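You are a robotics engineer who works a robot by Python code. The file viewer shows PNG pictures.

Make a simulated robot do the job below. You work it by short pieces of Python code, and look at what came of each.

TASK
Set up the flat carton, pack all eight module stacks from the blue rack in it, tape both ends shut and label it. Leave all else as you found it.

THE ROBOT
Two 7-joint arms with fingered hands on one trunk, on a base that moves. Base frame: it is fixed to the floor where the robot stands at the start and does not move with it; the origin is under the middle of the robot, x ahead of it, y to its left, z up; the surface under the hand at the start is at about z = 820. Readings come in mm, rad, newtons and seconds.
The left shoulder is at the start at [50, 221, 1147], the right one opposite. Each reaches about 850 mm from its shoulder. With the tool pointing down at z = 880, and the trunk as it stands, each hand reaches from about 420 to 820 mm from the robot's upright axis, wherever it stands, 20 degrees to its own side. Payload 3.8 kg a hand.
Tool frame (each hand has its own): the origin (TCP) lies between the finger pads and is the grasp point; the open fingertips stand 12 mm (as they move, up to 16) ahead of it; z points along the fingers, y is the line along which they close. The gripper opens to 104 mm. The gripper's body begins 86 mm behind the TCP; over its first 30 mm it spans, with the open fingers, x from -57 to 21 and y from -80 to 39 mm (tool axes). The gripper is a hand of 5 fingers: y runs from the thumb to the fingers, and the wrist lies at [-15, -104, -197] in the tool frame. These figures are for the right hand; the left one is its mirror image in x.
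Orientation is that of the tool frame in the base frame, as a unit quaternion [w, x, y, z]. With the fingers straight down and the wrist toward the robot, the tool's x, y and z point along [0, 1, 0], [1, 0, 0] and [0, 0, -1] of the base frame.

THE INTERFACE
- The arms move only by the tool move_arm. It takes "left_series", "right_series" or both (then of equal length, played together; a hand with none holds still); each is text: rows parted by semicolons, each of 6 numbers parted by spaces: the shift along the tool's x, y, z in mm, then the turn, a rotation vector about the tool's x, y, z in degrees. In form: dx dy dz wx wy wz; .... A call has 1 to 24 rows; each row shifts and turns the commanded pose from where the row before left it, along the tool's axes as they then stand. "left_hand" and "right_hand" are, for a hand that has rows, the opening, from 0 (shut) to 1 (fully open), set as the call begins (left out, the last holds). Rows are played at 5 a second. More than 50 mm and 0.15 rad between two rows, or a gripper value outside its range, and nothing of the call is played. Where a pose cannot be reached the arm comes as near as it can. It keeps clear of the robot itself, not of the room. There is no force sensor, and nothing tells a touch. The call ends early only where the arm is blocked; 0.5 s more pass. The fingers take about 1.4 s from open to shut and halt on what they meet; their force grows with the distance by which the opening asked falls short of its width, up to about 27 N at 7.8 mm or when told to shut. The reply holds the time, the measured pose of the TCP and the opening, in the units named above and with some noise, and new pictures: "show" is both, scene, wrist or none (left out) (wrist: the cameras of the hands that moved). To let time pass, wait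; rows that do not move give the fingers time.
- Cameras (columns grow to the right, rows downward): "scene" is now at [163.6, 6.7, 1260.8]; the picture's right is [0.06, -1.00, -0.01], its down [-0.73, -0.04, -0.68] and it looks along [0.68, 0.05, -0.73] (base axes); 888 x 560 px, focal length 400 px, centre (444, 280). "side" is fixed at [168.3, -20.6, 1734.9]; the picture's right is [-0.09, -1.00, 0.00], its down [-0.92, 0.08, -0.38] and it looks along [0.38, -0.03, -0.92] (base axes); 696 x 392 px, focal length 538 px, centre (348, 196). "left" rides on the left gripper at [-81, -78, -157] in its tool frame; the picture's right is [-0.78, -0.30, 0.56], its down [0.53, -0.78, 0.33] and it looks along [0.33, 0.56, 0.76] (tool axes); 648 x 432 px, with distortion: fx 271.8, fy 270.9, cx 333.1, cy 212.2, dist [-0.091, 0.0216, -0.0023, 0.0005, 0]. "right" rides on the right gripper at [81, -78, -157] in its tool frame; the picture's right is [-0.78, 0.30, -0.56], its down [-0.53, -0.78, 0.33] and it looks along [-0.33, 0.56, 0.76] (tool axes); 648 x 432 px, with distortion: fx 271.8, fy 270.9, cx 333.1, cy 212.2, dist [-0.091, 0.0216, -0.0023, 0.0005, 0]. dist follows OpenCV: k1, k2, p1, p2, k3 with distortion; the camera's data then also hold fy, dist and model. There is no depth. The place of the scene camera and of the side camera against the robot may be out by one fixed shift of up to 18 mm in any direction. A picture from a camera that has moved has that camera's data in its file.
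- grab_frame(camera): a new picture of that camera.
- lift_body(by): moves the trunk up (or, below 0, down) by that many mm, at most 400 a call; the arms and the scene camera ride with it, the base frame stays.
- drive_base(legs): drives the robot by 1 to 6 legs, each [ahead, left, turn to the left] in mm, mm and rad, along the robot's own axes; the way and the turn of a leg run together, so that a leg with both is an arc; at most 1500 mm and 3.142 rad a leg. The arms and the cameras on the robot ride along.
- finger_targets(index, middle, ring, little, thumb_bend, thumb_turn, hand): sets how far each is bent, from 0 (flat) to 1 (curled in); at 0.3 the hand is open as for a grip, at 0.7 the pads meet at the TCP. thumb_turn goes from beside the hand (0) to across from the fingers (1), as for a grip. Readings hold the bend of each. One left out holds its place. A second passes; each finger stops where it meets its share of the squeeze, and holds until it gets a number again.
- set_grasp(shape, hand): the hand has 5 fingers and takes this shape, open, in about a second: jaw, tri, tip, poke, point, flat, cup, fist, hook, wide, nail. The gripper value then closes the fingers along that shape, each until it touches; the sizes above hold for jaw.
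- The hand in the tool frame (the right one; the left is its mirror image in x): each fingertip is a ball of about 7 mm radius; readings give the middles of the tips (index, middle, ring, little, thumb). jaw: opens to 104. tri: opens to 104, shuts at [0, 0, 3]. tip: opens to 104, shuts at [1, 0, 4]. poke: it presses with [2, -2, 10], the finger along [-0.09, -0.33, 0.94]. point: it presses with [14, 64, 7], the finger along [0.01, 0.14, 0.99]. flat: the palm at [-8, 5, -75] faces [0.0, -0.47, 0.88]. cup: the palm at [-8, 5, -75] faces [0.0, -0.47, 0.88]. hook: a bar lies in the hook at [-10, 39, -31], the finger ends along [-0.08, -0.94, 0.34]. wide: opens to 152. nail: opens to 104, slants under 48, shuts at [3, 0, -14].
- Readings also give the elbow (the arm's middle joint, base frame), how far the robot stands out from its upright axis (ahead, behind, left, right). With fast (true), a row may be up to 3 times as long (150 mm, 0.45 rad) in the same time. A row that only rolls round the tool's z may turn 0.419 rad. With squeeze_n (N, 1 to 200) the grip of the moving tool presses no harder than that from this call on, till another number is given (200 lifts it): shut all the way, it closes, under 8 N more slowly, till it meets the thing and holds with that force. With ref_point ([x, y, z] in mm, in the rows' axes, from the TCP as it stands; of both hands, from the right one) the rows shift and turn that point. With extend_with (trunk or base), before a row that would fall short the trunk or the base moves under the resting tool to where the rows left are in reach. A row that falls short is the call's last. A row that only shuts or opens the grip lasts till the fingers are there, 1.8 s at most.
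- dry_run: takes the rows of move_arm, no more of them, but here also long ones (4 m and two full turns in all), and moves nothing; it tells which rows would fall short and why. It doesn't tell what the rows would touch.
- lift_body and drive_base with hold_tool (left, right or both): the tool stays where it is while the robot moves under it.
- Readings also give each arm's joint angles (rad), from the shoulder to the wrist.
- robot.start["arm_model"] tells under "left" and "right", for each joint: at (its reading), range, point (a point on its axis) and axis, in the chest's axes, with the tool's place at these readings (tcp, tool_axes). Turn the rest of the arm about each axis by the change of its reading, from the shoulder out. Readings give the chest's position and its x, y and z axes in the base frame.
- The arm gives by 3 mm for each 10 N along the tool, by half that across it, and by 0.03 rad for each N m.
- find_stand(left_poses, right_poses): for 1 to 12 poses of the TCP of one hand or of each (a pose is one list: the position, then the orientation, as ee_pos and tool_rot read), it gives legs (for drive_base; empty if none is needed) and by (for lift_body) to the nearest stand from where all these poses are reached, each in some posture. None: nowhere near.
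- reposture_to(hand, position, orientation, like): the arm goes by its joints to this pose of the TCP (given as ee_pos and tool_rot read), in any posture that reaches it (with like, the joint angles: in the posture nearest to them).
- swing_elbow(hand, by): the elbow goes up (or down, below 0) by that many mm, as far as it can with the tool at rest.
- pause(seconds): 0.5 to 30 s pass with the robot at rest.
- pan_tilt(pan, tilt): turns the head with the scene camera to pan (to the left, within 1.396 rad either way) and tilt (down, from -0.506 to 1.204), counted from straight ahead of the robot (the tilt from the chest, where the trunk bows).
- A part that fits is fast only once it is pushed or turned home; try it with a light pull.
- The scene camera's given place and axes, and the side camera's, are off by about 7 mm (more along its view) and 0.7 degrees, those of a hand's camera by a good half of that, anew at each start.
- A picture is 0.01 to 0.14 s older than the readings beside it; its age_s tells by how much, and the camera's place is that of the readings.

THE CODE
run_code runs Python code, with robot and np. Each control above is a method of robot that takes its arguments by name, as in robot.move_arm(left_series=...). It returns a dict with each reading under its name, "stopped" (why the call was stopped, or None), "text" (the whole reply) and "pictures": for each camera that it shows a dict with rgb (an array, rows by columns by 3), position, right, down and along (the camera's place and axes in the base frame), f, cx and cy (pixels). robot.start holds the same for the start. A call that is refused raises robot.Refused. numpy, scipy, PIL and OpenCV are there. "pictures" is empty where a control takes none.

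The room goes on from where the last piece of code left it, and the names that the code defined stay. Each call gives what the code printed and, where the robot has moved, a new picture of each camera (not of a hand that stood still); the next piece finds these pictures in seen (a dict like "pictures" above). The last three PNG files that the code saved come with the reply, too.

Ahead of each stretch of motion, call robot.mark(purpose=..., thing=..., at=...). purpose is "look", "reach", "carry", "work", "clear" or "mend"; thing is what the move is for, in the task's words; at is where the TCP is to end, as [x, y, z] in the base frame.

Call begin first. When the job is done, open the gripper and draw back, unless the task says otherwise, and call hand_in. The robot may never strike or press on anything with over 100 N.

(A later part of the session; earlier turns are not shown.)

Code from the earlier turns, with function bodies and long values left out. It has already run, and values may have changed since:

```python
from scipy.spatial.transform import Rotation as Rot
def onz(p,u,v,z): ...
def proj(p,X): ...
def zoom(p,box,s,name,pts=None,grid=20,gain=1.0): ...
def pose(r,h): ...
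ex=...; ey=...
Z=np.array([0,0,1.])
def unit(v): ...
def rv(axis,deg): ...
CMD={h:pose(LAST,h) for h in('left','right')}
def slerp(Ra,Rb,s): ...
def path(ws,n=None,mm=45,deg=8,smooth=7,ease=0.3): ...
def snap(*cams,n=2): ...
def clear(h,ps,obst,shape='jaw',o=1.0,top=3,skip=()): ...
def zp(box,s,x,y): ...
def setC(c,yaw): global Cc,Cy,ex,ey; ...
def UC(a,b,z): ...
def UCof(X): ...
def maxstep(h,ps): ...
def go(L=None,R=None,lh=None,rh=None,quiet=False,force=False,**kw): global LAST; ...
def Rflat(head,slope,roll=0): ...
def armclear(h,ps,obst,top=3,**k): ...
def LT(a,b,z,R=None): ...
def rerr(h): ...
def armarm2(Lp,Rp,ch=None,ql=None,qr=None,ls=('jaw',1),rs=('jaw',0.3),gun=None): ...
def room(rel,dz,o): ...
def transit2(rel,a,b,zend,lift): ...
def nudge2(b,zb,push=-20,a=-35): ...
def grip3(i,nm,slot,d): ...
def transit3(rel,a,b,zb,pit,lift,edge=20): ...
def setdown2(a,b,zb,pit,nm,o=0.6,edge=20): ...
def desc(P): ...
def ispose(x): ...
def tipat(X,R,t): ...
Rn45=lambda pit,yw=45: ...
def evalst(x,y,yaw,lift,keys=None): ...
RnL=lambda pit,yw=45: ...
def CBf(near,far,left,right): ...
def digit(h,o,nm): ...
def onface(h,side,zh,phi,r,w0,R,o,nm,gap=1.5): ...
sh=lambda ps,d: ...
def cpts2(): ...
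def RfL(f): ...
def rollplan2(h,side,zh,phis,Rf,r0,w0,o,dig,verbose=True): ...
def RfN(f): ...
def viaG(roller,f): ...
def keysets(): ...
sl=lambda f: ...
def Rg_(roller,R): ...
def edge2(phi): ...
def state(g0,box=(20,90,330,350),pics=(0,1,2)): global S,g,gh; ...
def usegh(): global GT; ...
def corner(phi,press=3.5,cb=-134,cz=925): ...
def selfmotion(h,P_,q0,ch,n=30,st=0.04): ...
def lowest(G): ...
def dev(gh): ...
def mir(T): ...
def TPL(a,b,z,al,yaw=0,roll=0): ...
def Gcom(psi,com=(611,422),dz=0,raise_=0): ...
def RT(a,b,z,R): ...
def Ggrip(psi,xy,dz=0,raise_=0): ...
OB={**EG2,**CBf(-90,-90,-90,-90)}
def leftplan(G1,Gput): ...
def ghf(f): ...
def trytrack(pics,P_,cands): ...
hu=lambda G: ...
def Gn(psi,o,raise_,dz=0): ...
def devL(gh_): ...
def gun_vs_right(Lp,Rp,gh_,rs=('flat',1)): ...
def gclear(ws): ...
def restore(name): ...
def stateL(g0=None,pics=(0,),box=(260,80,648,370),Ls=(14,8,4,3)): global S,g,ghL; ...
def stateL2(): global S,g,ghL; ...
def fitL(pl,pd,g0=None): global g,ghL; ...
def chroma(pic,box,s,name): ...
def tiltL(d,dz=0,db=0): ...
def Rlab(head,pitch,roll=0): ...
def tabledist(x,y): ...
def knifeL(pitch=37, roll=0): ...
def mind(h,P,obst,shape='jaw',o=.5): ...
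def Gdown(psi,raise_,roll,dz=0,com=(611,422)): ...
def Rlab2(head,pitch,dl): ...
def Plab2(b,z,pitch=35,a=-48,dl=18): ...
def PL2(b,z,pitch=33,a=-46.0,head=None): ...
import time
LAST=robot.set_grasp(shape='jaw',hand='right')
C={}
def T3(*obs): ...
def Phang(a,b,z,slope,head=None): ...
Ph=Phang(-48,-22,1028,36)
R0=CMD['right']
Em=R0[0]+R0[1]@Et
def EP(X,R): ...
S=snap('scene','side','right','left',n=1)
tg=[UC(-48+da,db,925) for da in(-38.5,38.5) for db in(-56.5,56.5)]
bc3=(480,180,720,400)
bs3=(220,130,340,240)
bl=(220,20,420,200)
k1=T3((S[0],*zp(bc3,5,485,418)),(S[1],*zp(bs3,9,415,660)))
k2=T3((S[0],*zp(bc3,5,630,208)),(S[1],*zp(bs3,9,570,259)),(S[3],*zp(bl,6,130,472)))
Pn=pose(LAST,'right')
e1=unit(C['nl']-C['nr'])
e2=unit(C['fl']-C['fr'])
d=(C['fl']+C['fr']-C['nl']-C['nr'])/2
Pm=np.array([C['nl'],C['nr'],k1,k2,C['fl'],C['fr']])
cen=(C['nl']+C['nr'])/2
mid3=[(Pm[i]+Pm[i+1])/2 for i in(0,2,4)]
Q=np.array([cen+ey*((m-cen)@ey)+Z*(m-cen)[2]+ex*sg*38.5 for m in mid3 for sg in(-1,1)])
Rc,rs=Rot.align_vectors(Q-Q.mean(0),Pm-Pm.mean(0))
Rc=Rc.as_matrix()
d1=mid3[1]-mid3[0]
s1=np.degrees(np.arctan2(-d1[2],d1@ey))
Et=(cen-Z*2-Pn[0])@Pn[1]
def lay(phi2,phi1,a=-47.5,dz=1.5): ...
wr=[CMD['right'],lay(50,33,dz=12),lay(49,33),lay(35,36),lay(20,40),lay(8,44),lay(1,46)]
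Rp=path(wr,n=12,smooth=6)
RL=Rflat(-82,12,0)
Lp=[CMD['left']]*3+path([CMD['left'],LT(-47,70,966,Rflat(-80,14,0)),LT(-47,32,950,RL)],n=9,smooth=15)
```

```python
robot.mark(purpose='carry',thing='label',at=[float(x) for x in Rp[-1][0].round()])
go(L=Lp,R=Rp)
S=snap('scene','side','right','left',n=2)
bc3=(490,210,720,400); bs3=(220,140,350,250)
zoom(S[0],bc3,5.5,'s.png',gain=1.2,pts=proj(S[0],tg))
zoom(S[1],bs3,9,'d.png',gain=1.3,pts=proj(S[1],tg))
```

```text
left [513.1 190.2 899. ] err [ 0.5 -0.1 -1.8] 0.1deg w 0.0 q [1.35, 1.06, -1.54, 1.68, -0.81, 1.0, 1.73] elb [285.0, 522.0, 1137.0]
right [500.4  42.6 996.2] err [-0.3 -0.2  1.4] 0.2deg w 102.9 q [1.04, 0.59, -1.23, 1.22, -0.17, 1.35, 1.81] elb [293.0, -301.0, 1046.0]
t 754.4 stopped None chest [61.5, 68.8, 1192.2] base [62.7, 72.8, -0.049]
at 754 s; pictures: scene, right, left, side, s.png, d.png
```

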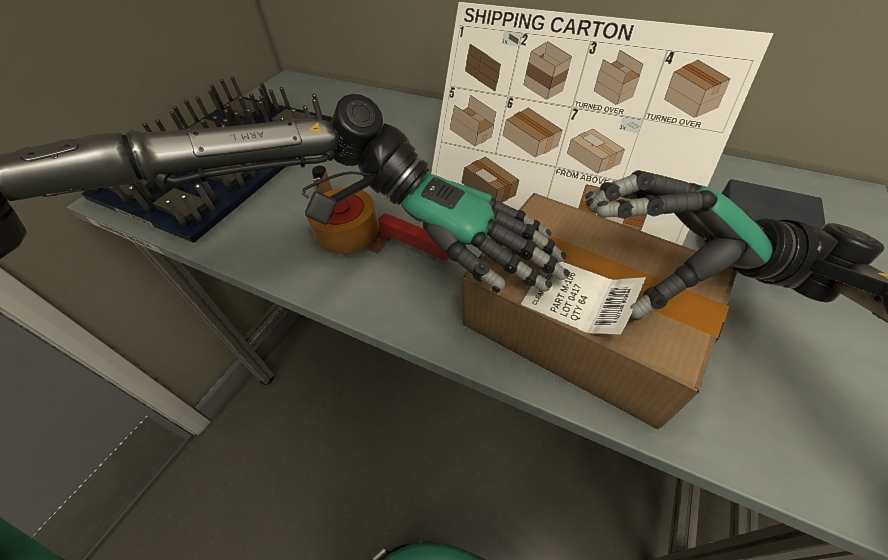

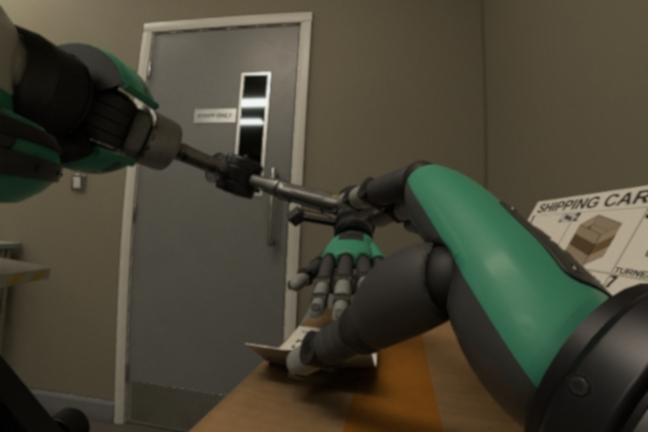

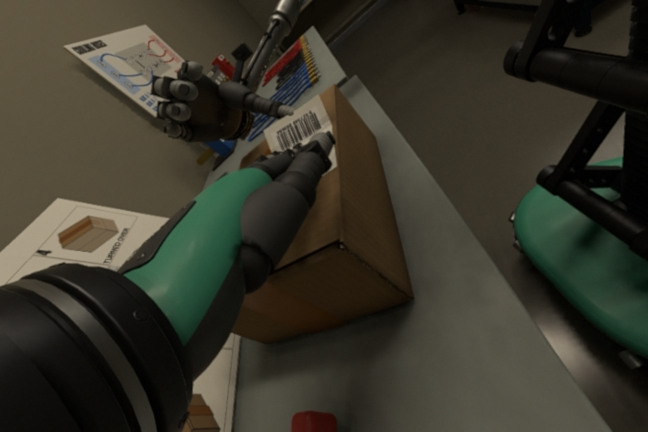

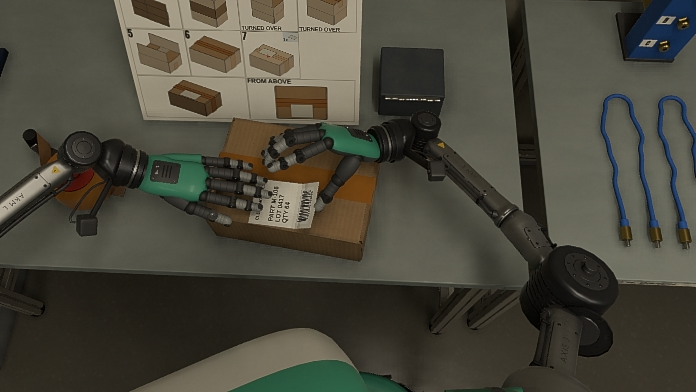

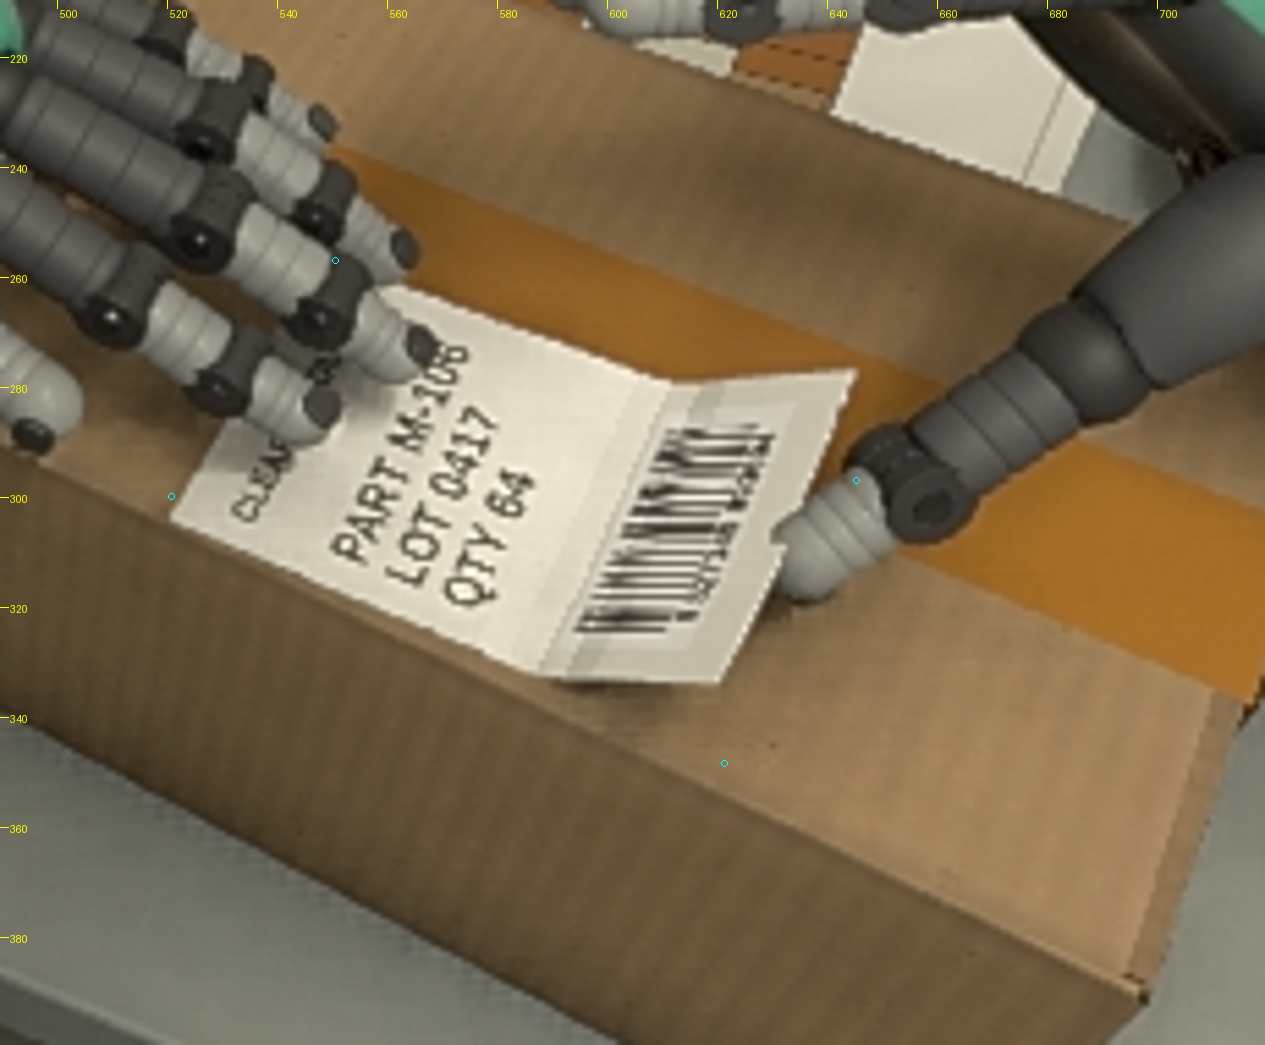

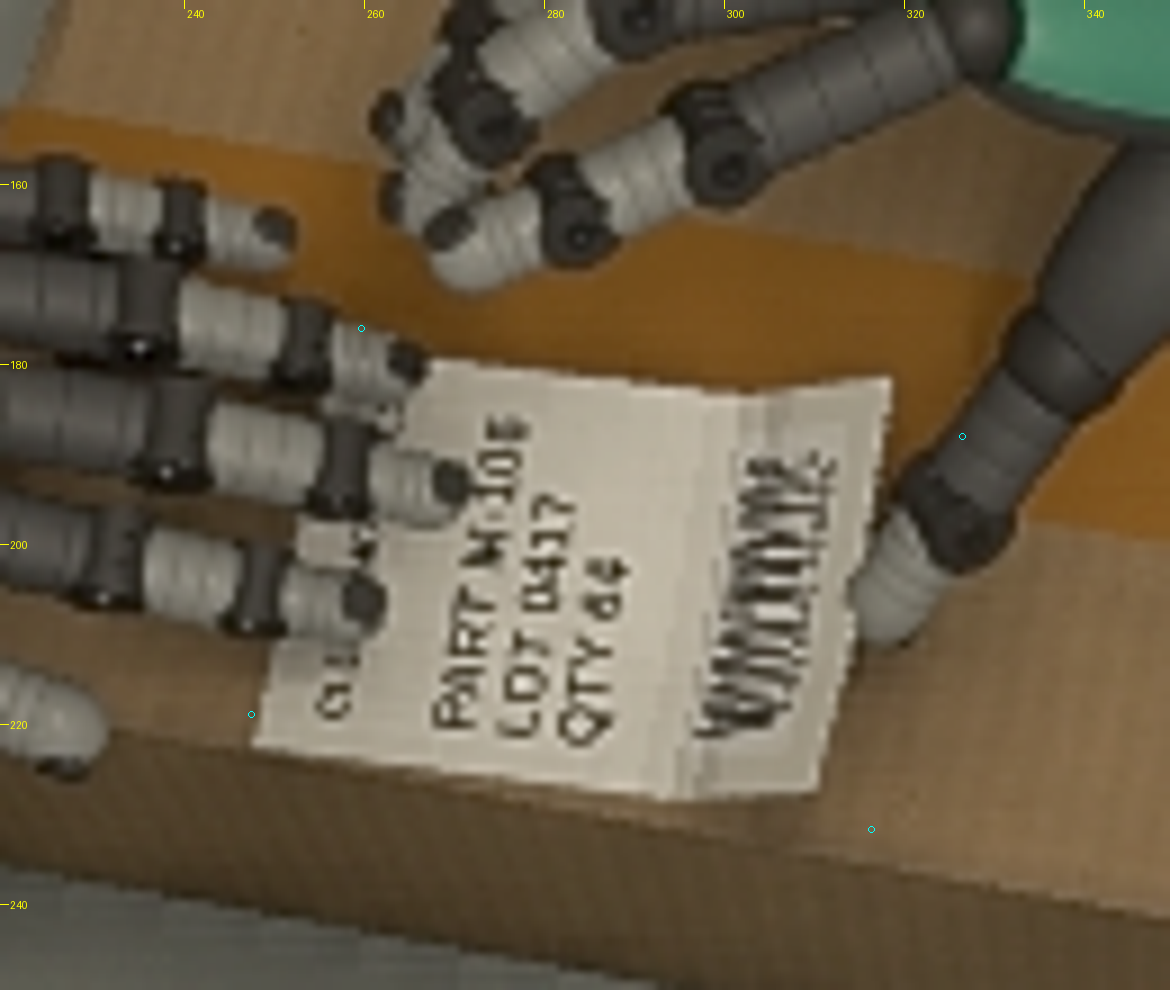

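```python
for nm,a,b in[('fl',(170,518),(251,745)),('kinkL',(535,677),(655,798)),('kinkR',(672,381),(738,393))]:
    print(nm,UCof(onz(S[0],*zp(bc3,5.5,*a),925)).round(1),UCof(onz(S[1],*zp(bs3,9,*b),925)).round(1)); T3((S[0],*zp(bc3,5.5,*a)),(S[1],*zp(bs3,9,*b)))
T3((S[0],*zp(bc3,5.5,720,682)),(S[1],*zp(bs3,9,817,790))); T3((S[0],*zp(bc3,5.5,857,369)),(S[1],*zp(bs3,9,891,378)))
print('edge',[UCof(onz(S[0],*zp(bc3,5.5,*a),924)).round(1) for a in[(100,487),(600,728),(1147,997)]],[UCof(onz(S[1],*zp(bs3,9,*a),924)).round(1) for a in[(150,735),(700,836),(1100,908)]])
zoom(S[0],(500,280,640,360),9,'s.png',gain=1.3)
zoom(S[3],(290,70,370,190),9,'l.png',gain=2)
```

```text
fl [-91.5  54.2 925. ] [-92.1  55.1 925. ]
[-92.9  54.1 927.1] [0.4 0.4]
kinkL [-87.5 -20.8 925. ] [-88.1 -17.7 925. ]
[-90.1 -19.8 929.6] [1.4 1.4]
kinkR [ -3.9 -16.8 925. ] [ -8.9 -14.5 925. ]
[-13.5 -16.9 935.5] [0.6 0.6]
[-89.7 -49.2 951.1] [0. 0.]
[-15.7 -46.6 960.1] [0.2 0.2]
edge [array([-91.5,  70.1, 924. ]), array([-90.8, -35. , 924. ]), array([ -91.2, -130.4,  924. ])] [array([-93.4,  73.5, 924. ]), array([-93.2, -26.9, 924. ]), array([-92.7, -98.8, 924. ])]
at 754 s; pictures: s.png, l.png
```

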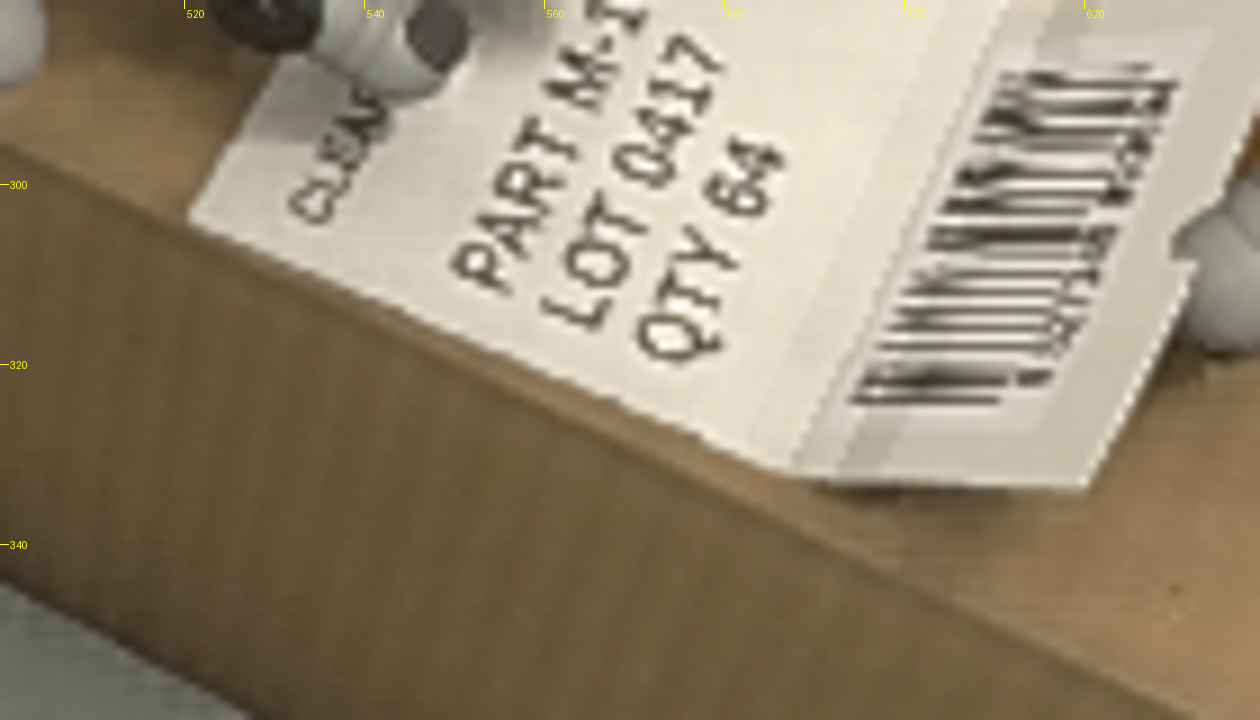

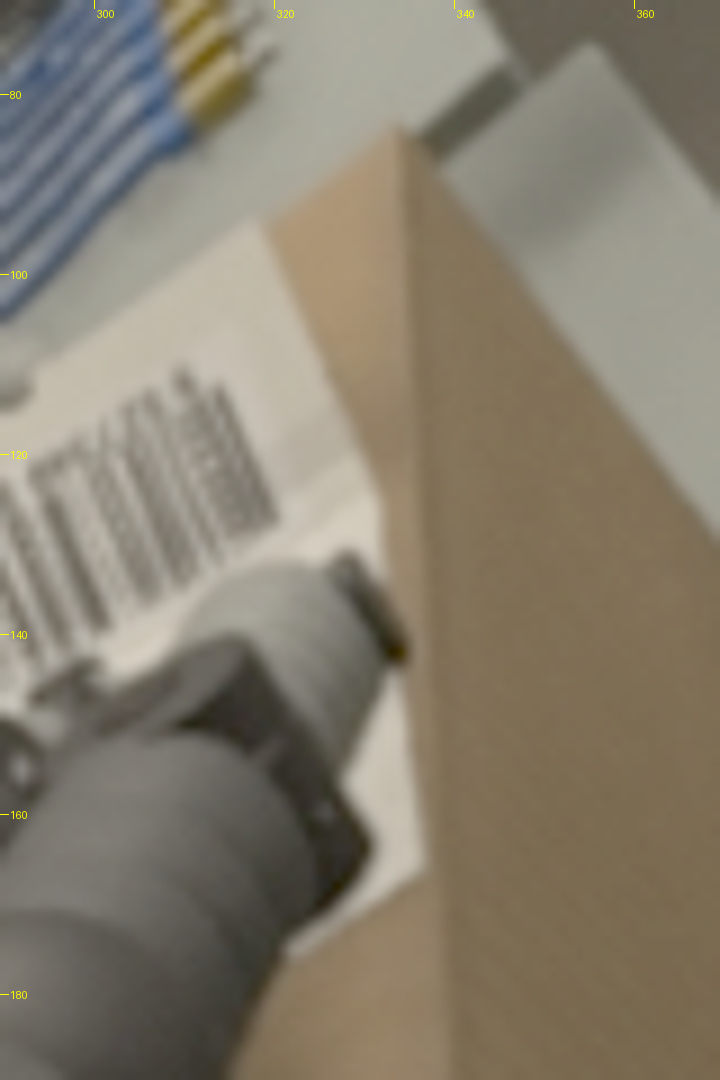

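```python
Pn=CMD['right']; cen=UC(-52.7,-47.9,955.6)
Rc=rv(Z,-2.2)@rv(ey,6.5)
FLt=(Rc@Pn[1]).T@Rlab(90+Cy,38.5); Et=(cen-Z*1.0-Pn[0])@Pn[1]; print(Et)
A1=Phang(-47,-47.5,967,36); A2=Phang(-47,-49,951.5,40)
Rp=[((Pn[0]+A1[0])/2+Z*3,slerp(Pn[1],A1[1],.5)),A1,((A1[0]+A2[0])/2,slerp(A1[1],A2[1],.5)),A2]
clear('right',Rp,OB,'jaw',1,top=4); armarm2([CMD['left']],Rp,ls=('flat',1),rs=('jaw',1)); print(maxstep('right',Rp))
robot.mark(purpose='carry',thing='label, a few mm inward from the edge',at=[float(x) for x in A2[0].round()])
go(R=Rp)
S=snap('scene','side','right','left',n=2)
zoom(S[0],bc3,5.5,'s.png',gain=1.2,pts=proj(S[0],tg))
zoom(S[1],bs3,9,'d.png',gain=1.3,pts=proj(S[1],tg))
```

```text
[  3.4 -50.2   2.6]
right clear: [((9, 'thumb', 3), 'nearF'), ((12, 'thumb', 3), 'rightF'), ((13, 'wrist', 3), 'farF'), ((15, 'wrist', 3), 'rightW')]
arm-arm (56, 'ring', 'ring', 3)
(np.float64(10.7), np.float64(3.7))
left [513.2 190.4 899.1] err [ 0.6  0.1 -1.7] 0.2deg w 0.0 q [1.35, 1.06, -1.54, 1.68, -0.81, 1.0, 1.73] elb [285.0, 522.0, 1137.0]
right [511.   37.  990.8] err [-0.3 -2.1  1.2] 0.2deg w 102.9 q [1.02, 0.58, -1.23, 1.18, -0.13, 1.33, 1.88] elb [293.0, -303.0, 1041.0]
t 755.7 stopped None chest [61.7, 68.7, 1192.2] base [62.7, 72.8, -0.049]
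at 756 s; pictures: scene, right, side, s.png, d.png
```

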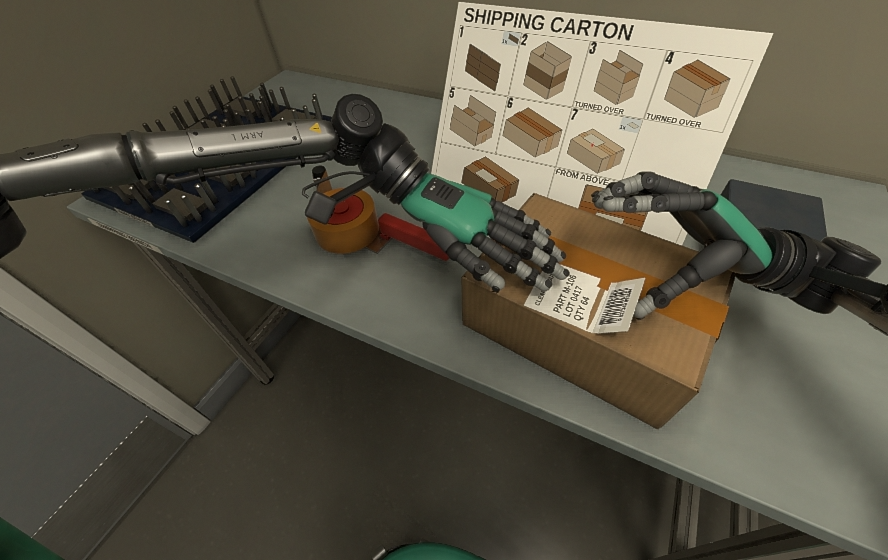

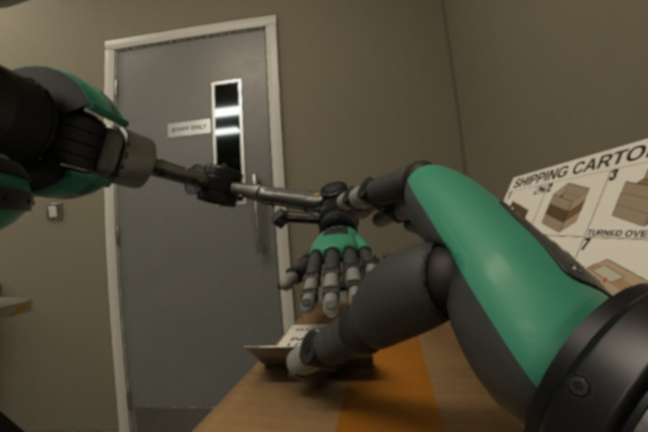

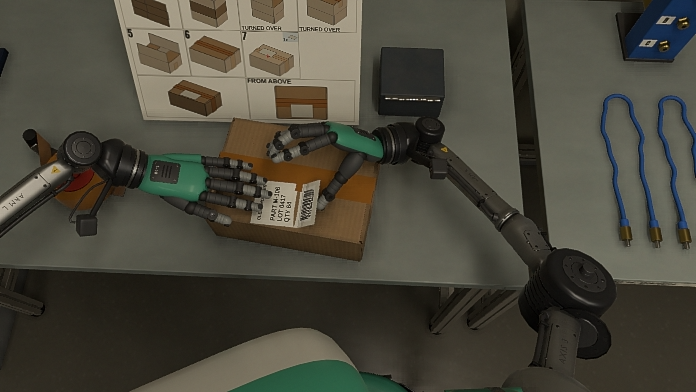

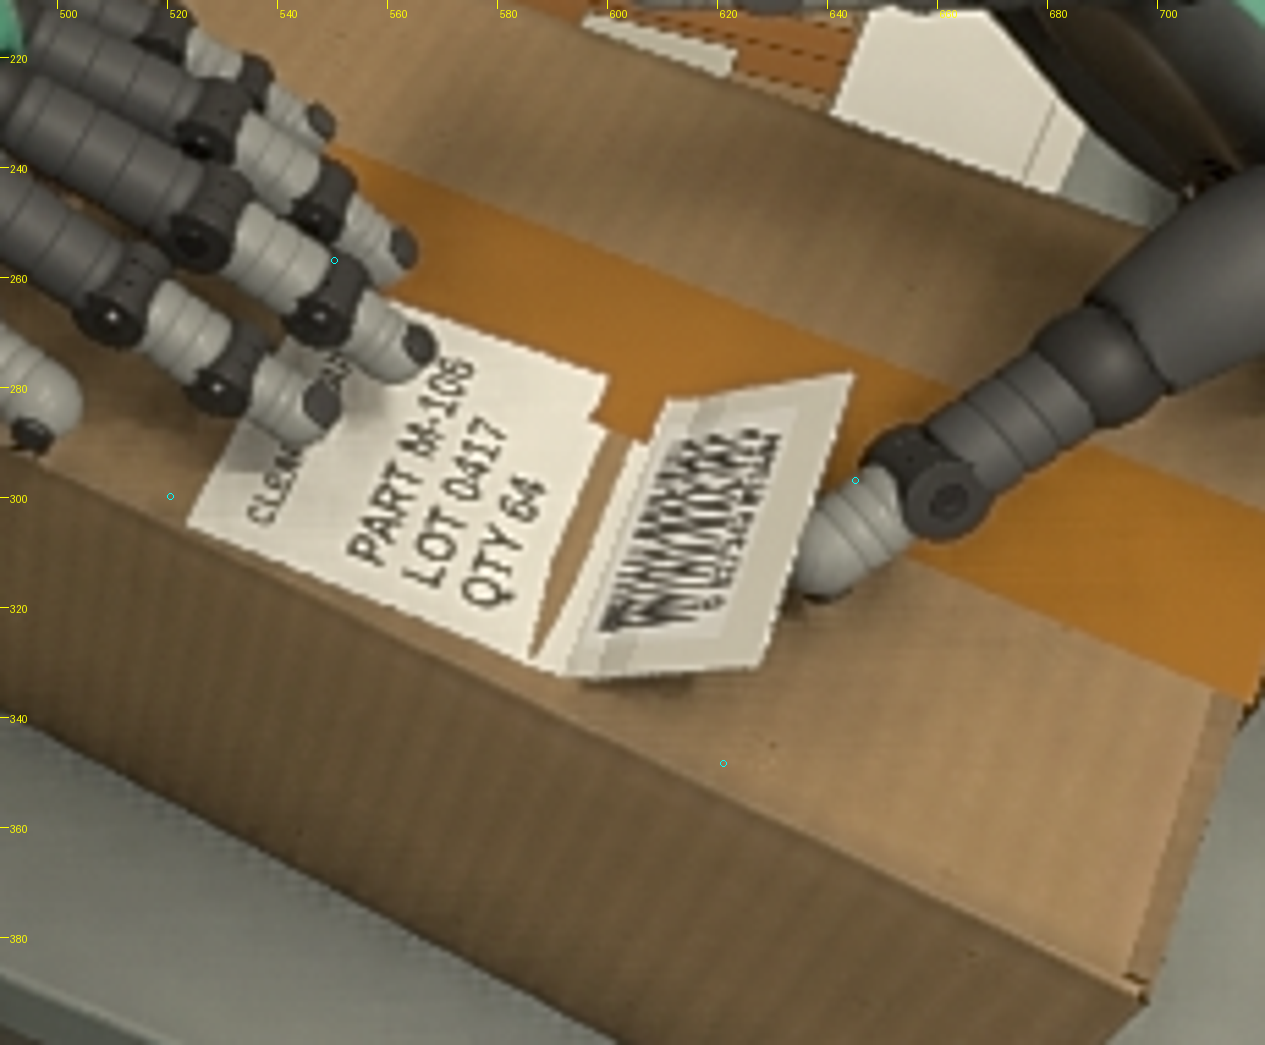

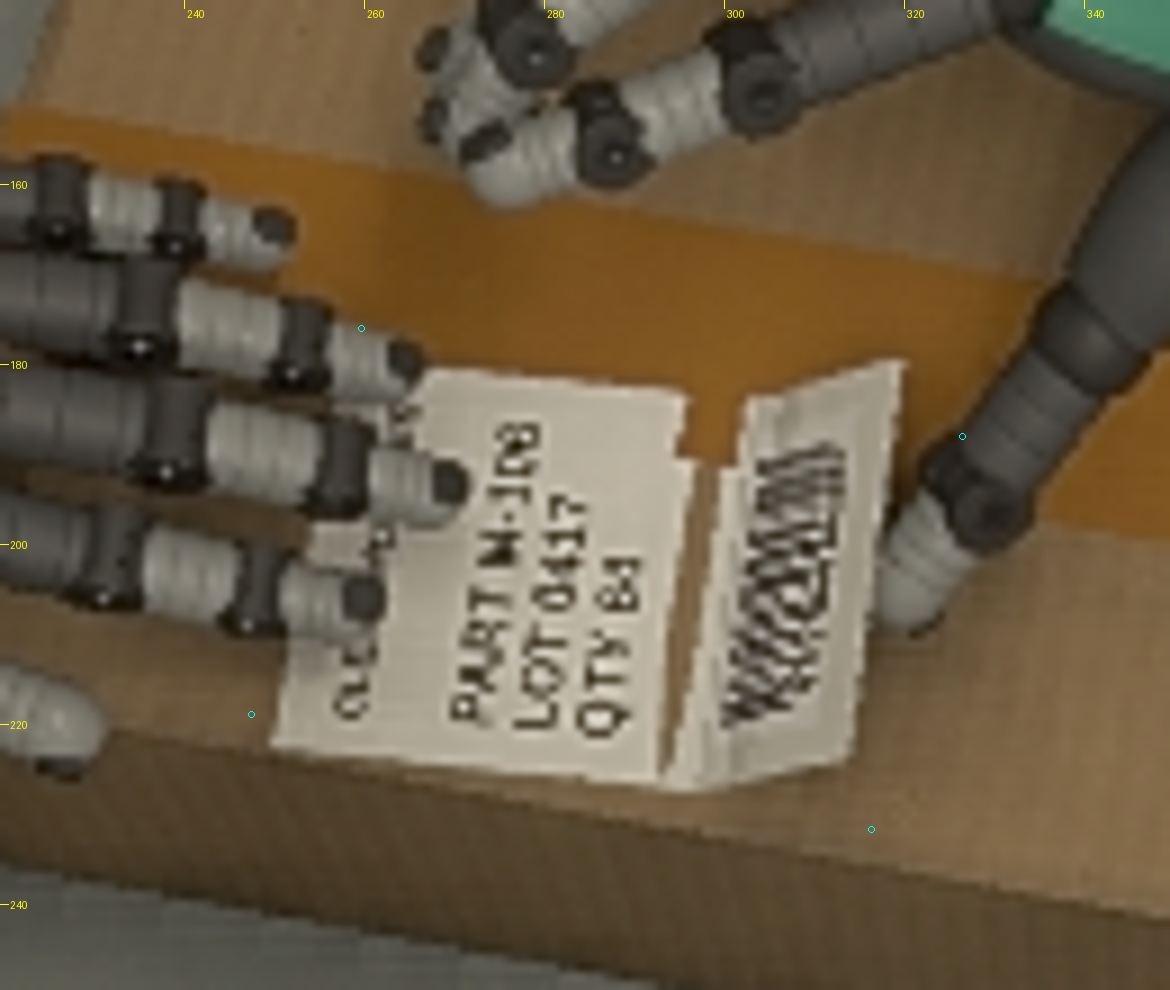

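```python
for nm,a,b in[('fl',(187,524),(271,745)),('L',(525,663),(655,783)),('R',(609,376),(688,395)),('R2',(400,305),(430,367))]:
    print(nm,UCof(onz(S[0],*zp(bc3,5.5,*a),925)).round(1),UCof(onz(S[1],*zp(bs3,9,*b),925)).round(1))
br4=(220,310,400,400)
nl=T3((S[0],*zp(bc3,5.5,761,667)),(S[1],*zp(bs3,9,849,760))); nr=T3((S[0],*zp(bc3,5.5,854,372)),(S[1],*zp(bs3,9,905,360)))
Pn=pose(LAST,'right'); print('E model',UCof(Pn[0]+Pn[1]@Et).round(1),LAST['right_bend'],LAST['right_fingertips'][4],rerr('right'))
zoom(S[2],br4,7,'r.png',gain=2.0,pts=proj(S[2],[nl,nr]))
zoom(S[3],(250,70,370,190),9,'l.png',gain=2,pts=proj(S[3],[nl,nr]))
```

```text
fl [-90.8  50.5 925. ] [-91.5  51.6 925. ]
L [-85.5 -18.2 925. ] [-85.4 -17.  925. ]
R [ -9.5  -5.6 925. ] [-11.1  -5.6 925. ]
R2 [-14.1  39.1 925. ] [-14.7  42.2 925. ]
[-84.1 -53.9 952.9] [0.3 0.3]
[ -8.  -46.9 951.4] [0. 0.]
E model [-46.9 -51.1 952.8] [0.31, 0.3, 0.3, 0.3, 0.3, 0.97] [-0.4, -58.9, 1.9] [ 0.   0.2 -0.1]
at 756 s; pictures: r.png, l.png
```

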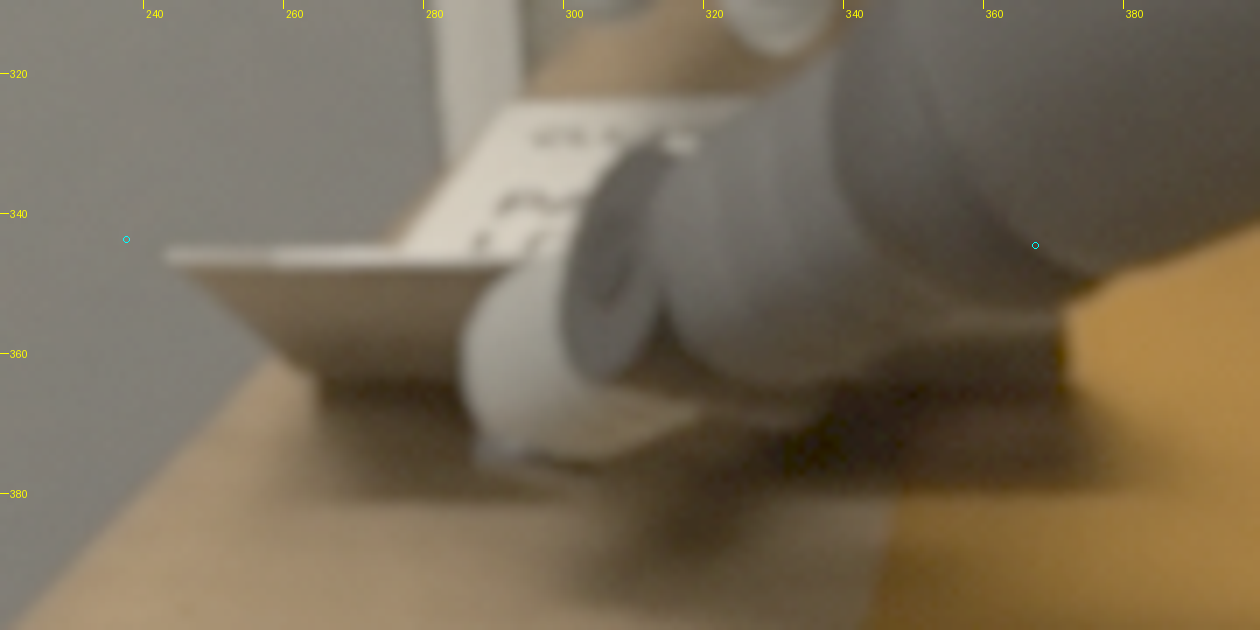

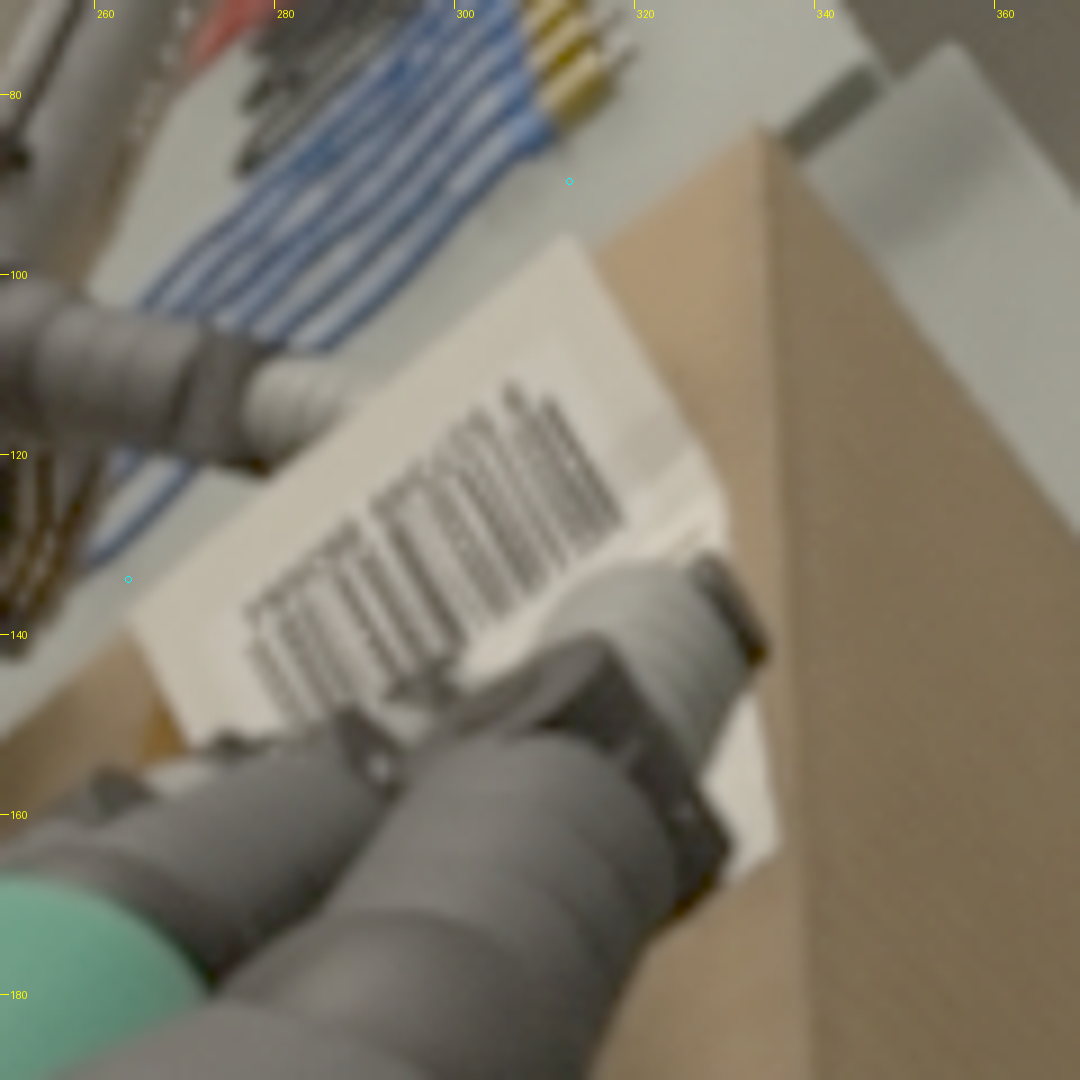

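```python
FLt=(rv(Z,-1.0)@CMD['right'][1]).T@Rlab(90+Cy,40)
aL=-46.5
wr=[CMD['right'],lay(8,40,aL),lay(20,38,aL),lay(35,36,aL),lay(49,33,aL),lay(50,33,aL,dz=14)]
Rp=path(wr,n=9,smooth=6)
Lp=path([CMD['left'],LT(-47,82,962,RL)],n=4); Lp+=[Lp[-1]]*5
print([UCof(p+R@Et).round().tolist() for p,R in Rp]); clear('right',Rp,OB,'jaw',1,top=3); armarm2(Lp,Rp,ls=('flat',1),rs=('jaw',1))
robot.mark(purpose='mend',thing='label, lift it to lay it square',at=[float(x) for x in Rp[-1][0].round()])
go(L=Lp,R=Rp); time.sleep(1.5)
S=snap('scene','side','right','left',n=1)
bc3=(480,180,720,400); bs3=(220,130,340,240); bl=(220,20,420,200)
zoom(S[0],bc3,5,'s.png',gain=1.2,pts=proj(S[0],tg))
zoom(S[1],bs3,9,'d.png',gain=1.3,pts=proj(S[1],tg))
zoom(S[3],bl,6,'l.png',gain=2)
```

```text
[[-47.0, -48.0, 958.0], [-47.0, -47.0, 965.0], [-47.0, -45.0, 973.0], [-47.0, -41.0, 982.0], [-47.0, -37.0, 990.0], [-46.0, -32.0, 997.0], [-47.0, -28.0, 1005.0], [-47.0, -25.0, 1012.0], [-46.0, -24.0, 1018.0]]
right clear: [((15, 'thumb', 0), 'nearF'), ((18, 'thumb', 0), 'rightF'), ((19, 'wrist', 0), 'farF')]
arm-arm (64, 'ring', 'ring', 0)
left [525.9 238.7 911.3] err [-0.3  0.2 -1.5] 0.2deg w 0.0 q [1.36, 1.11, -1.5, 1.59, -0.76, 1.12, 1.65] elb [271.0, 530.0, 1143.0]
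right [ 516.4   58.7 1060.2] err [-1.2  0.9  0.9] 0.2deg w 102.9 q [1.05, 0.57, -1.16, 1.27, -0.06, 1.26, 1.89] elb [301.0, -297.0, 1046.0]
t 757.8 stopped None chest [61.6, 68.8, 1192.2] base [62.7, 72.8, -0.049]
at 758 s; pictures: scene, right, left, side, s.png, d.png, l.png
```

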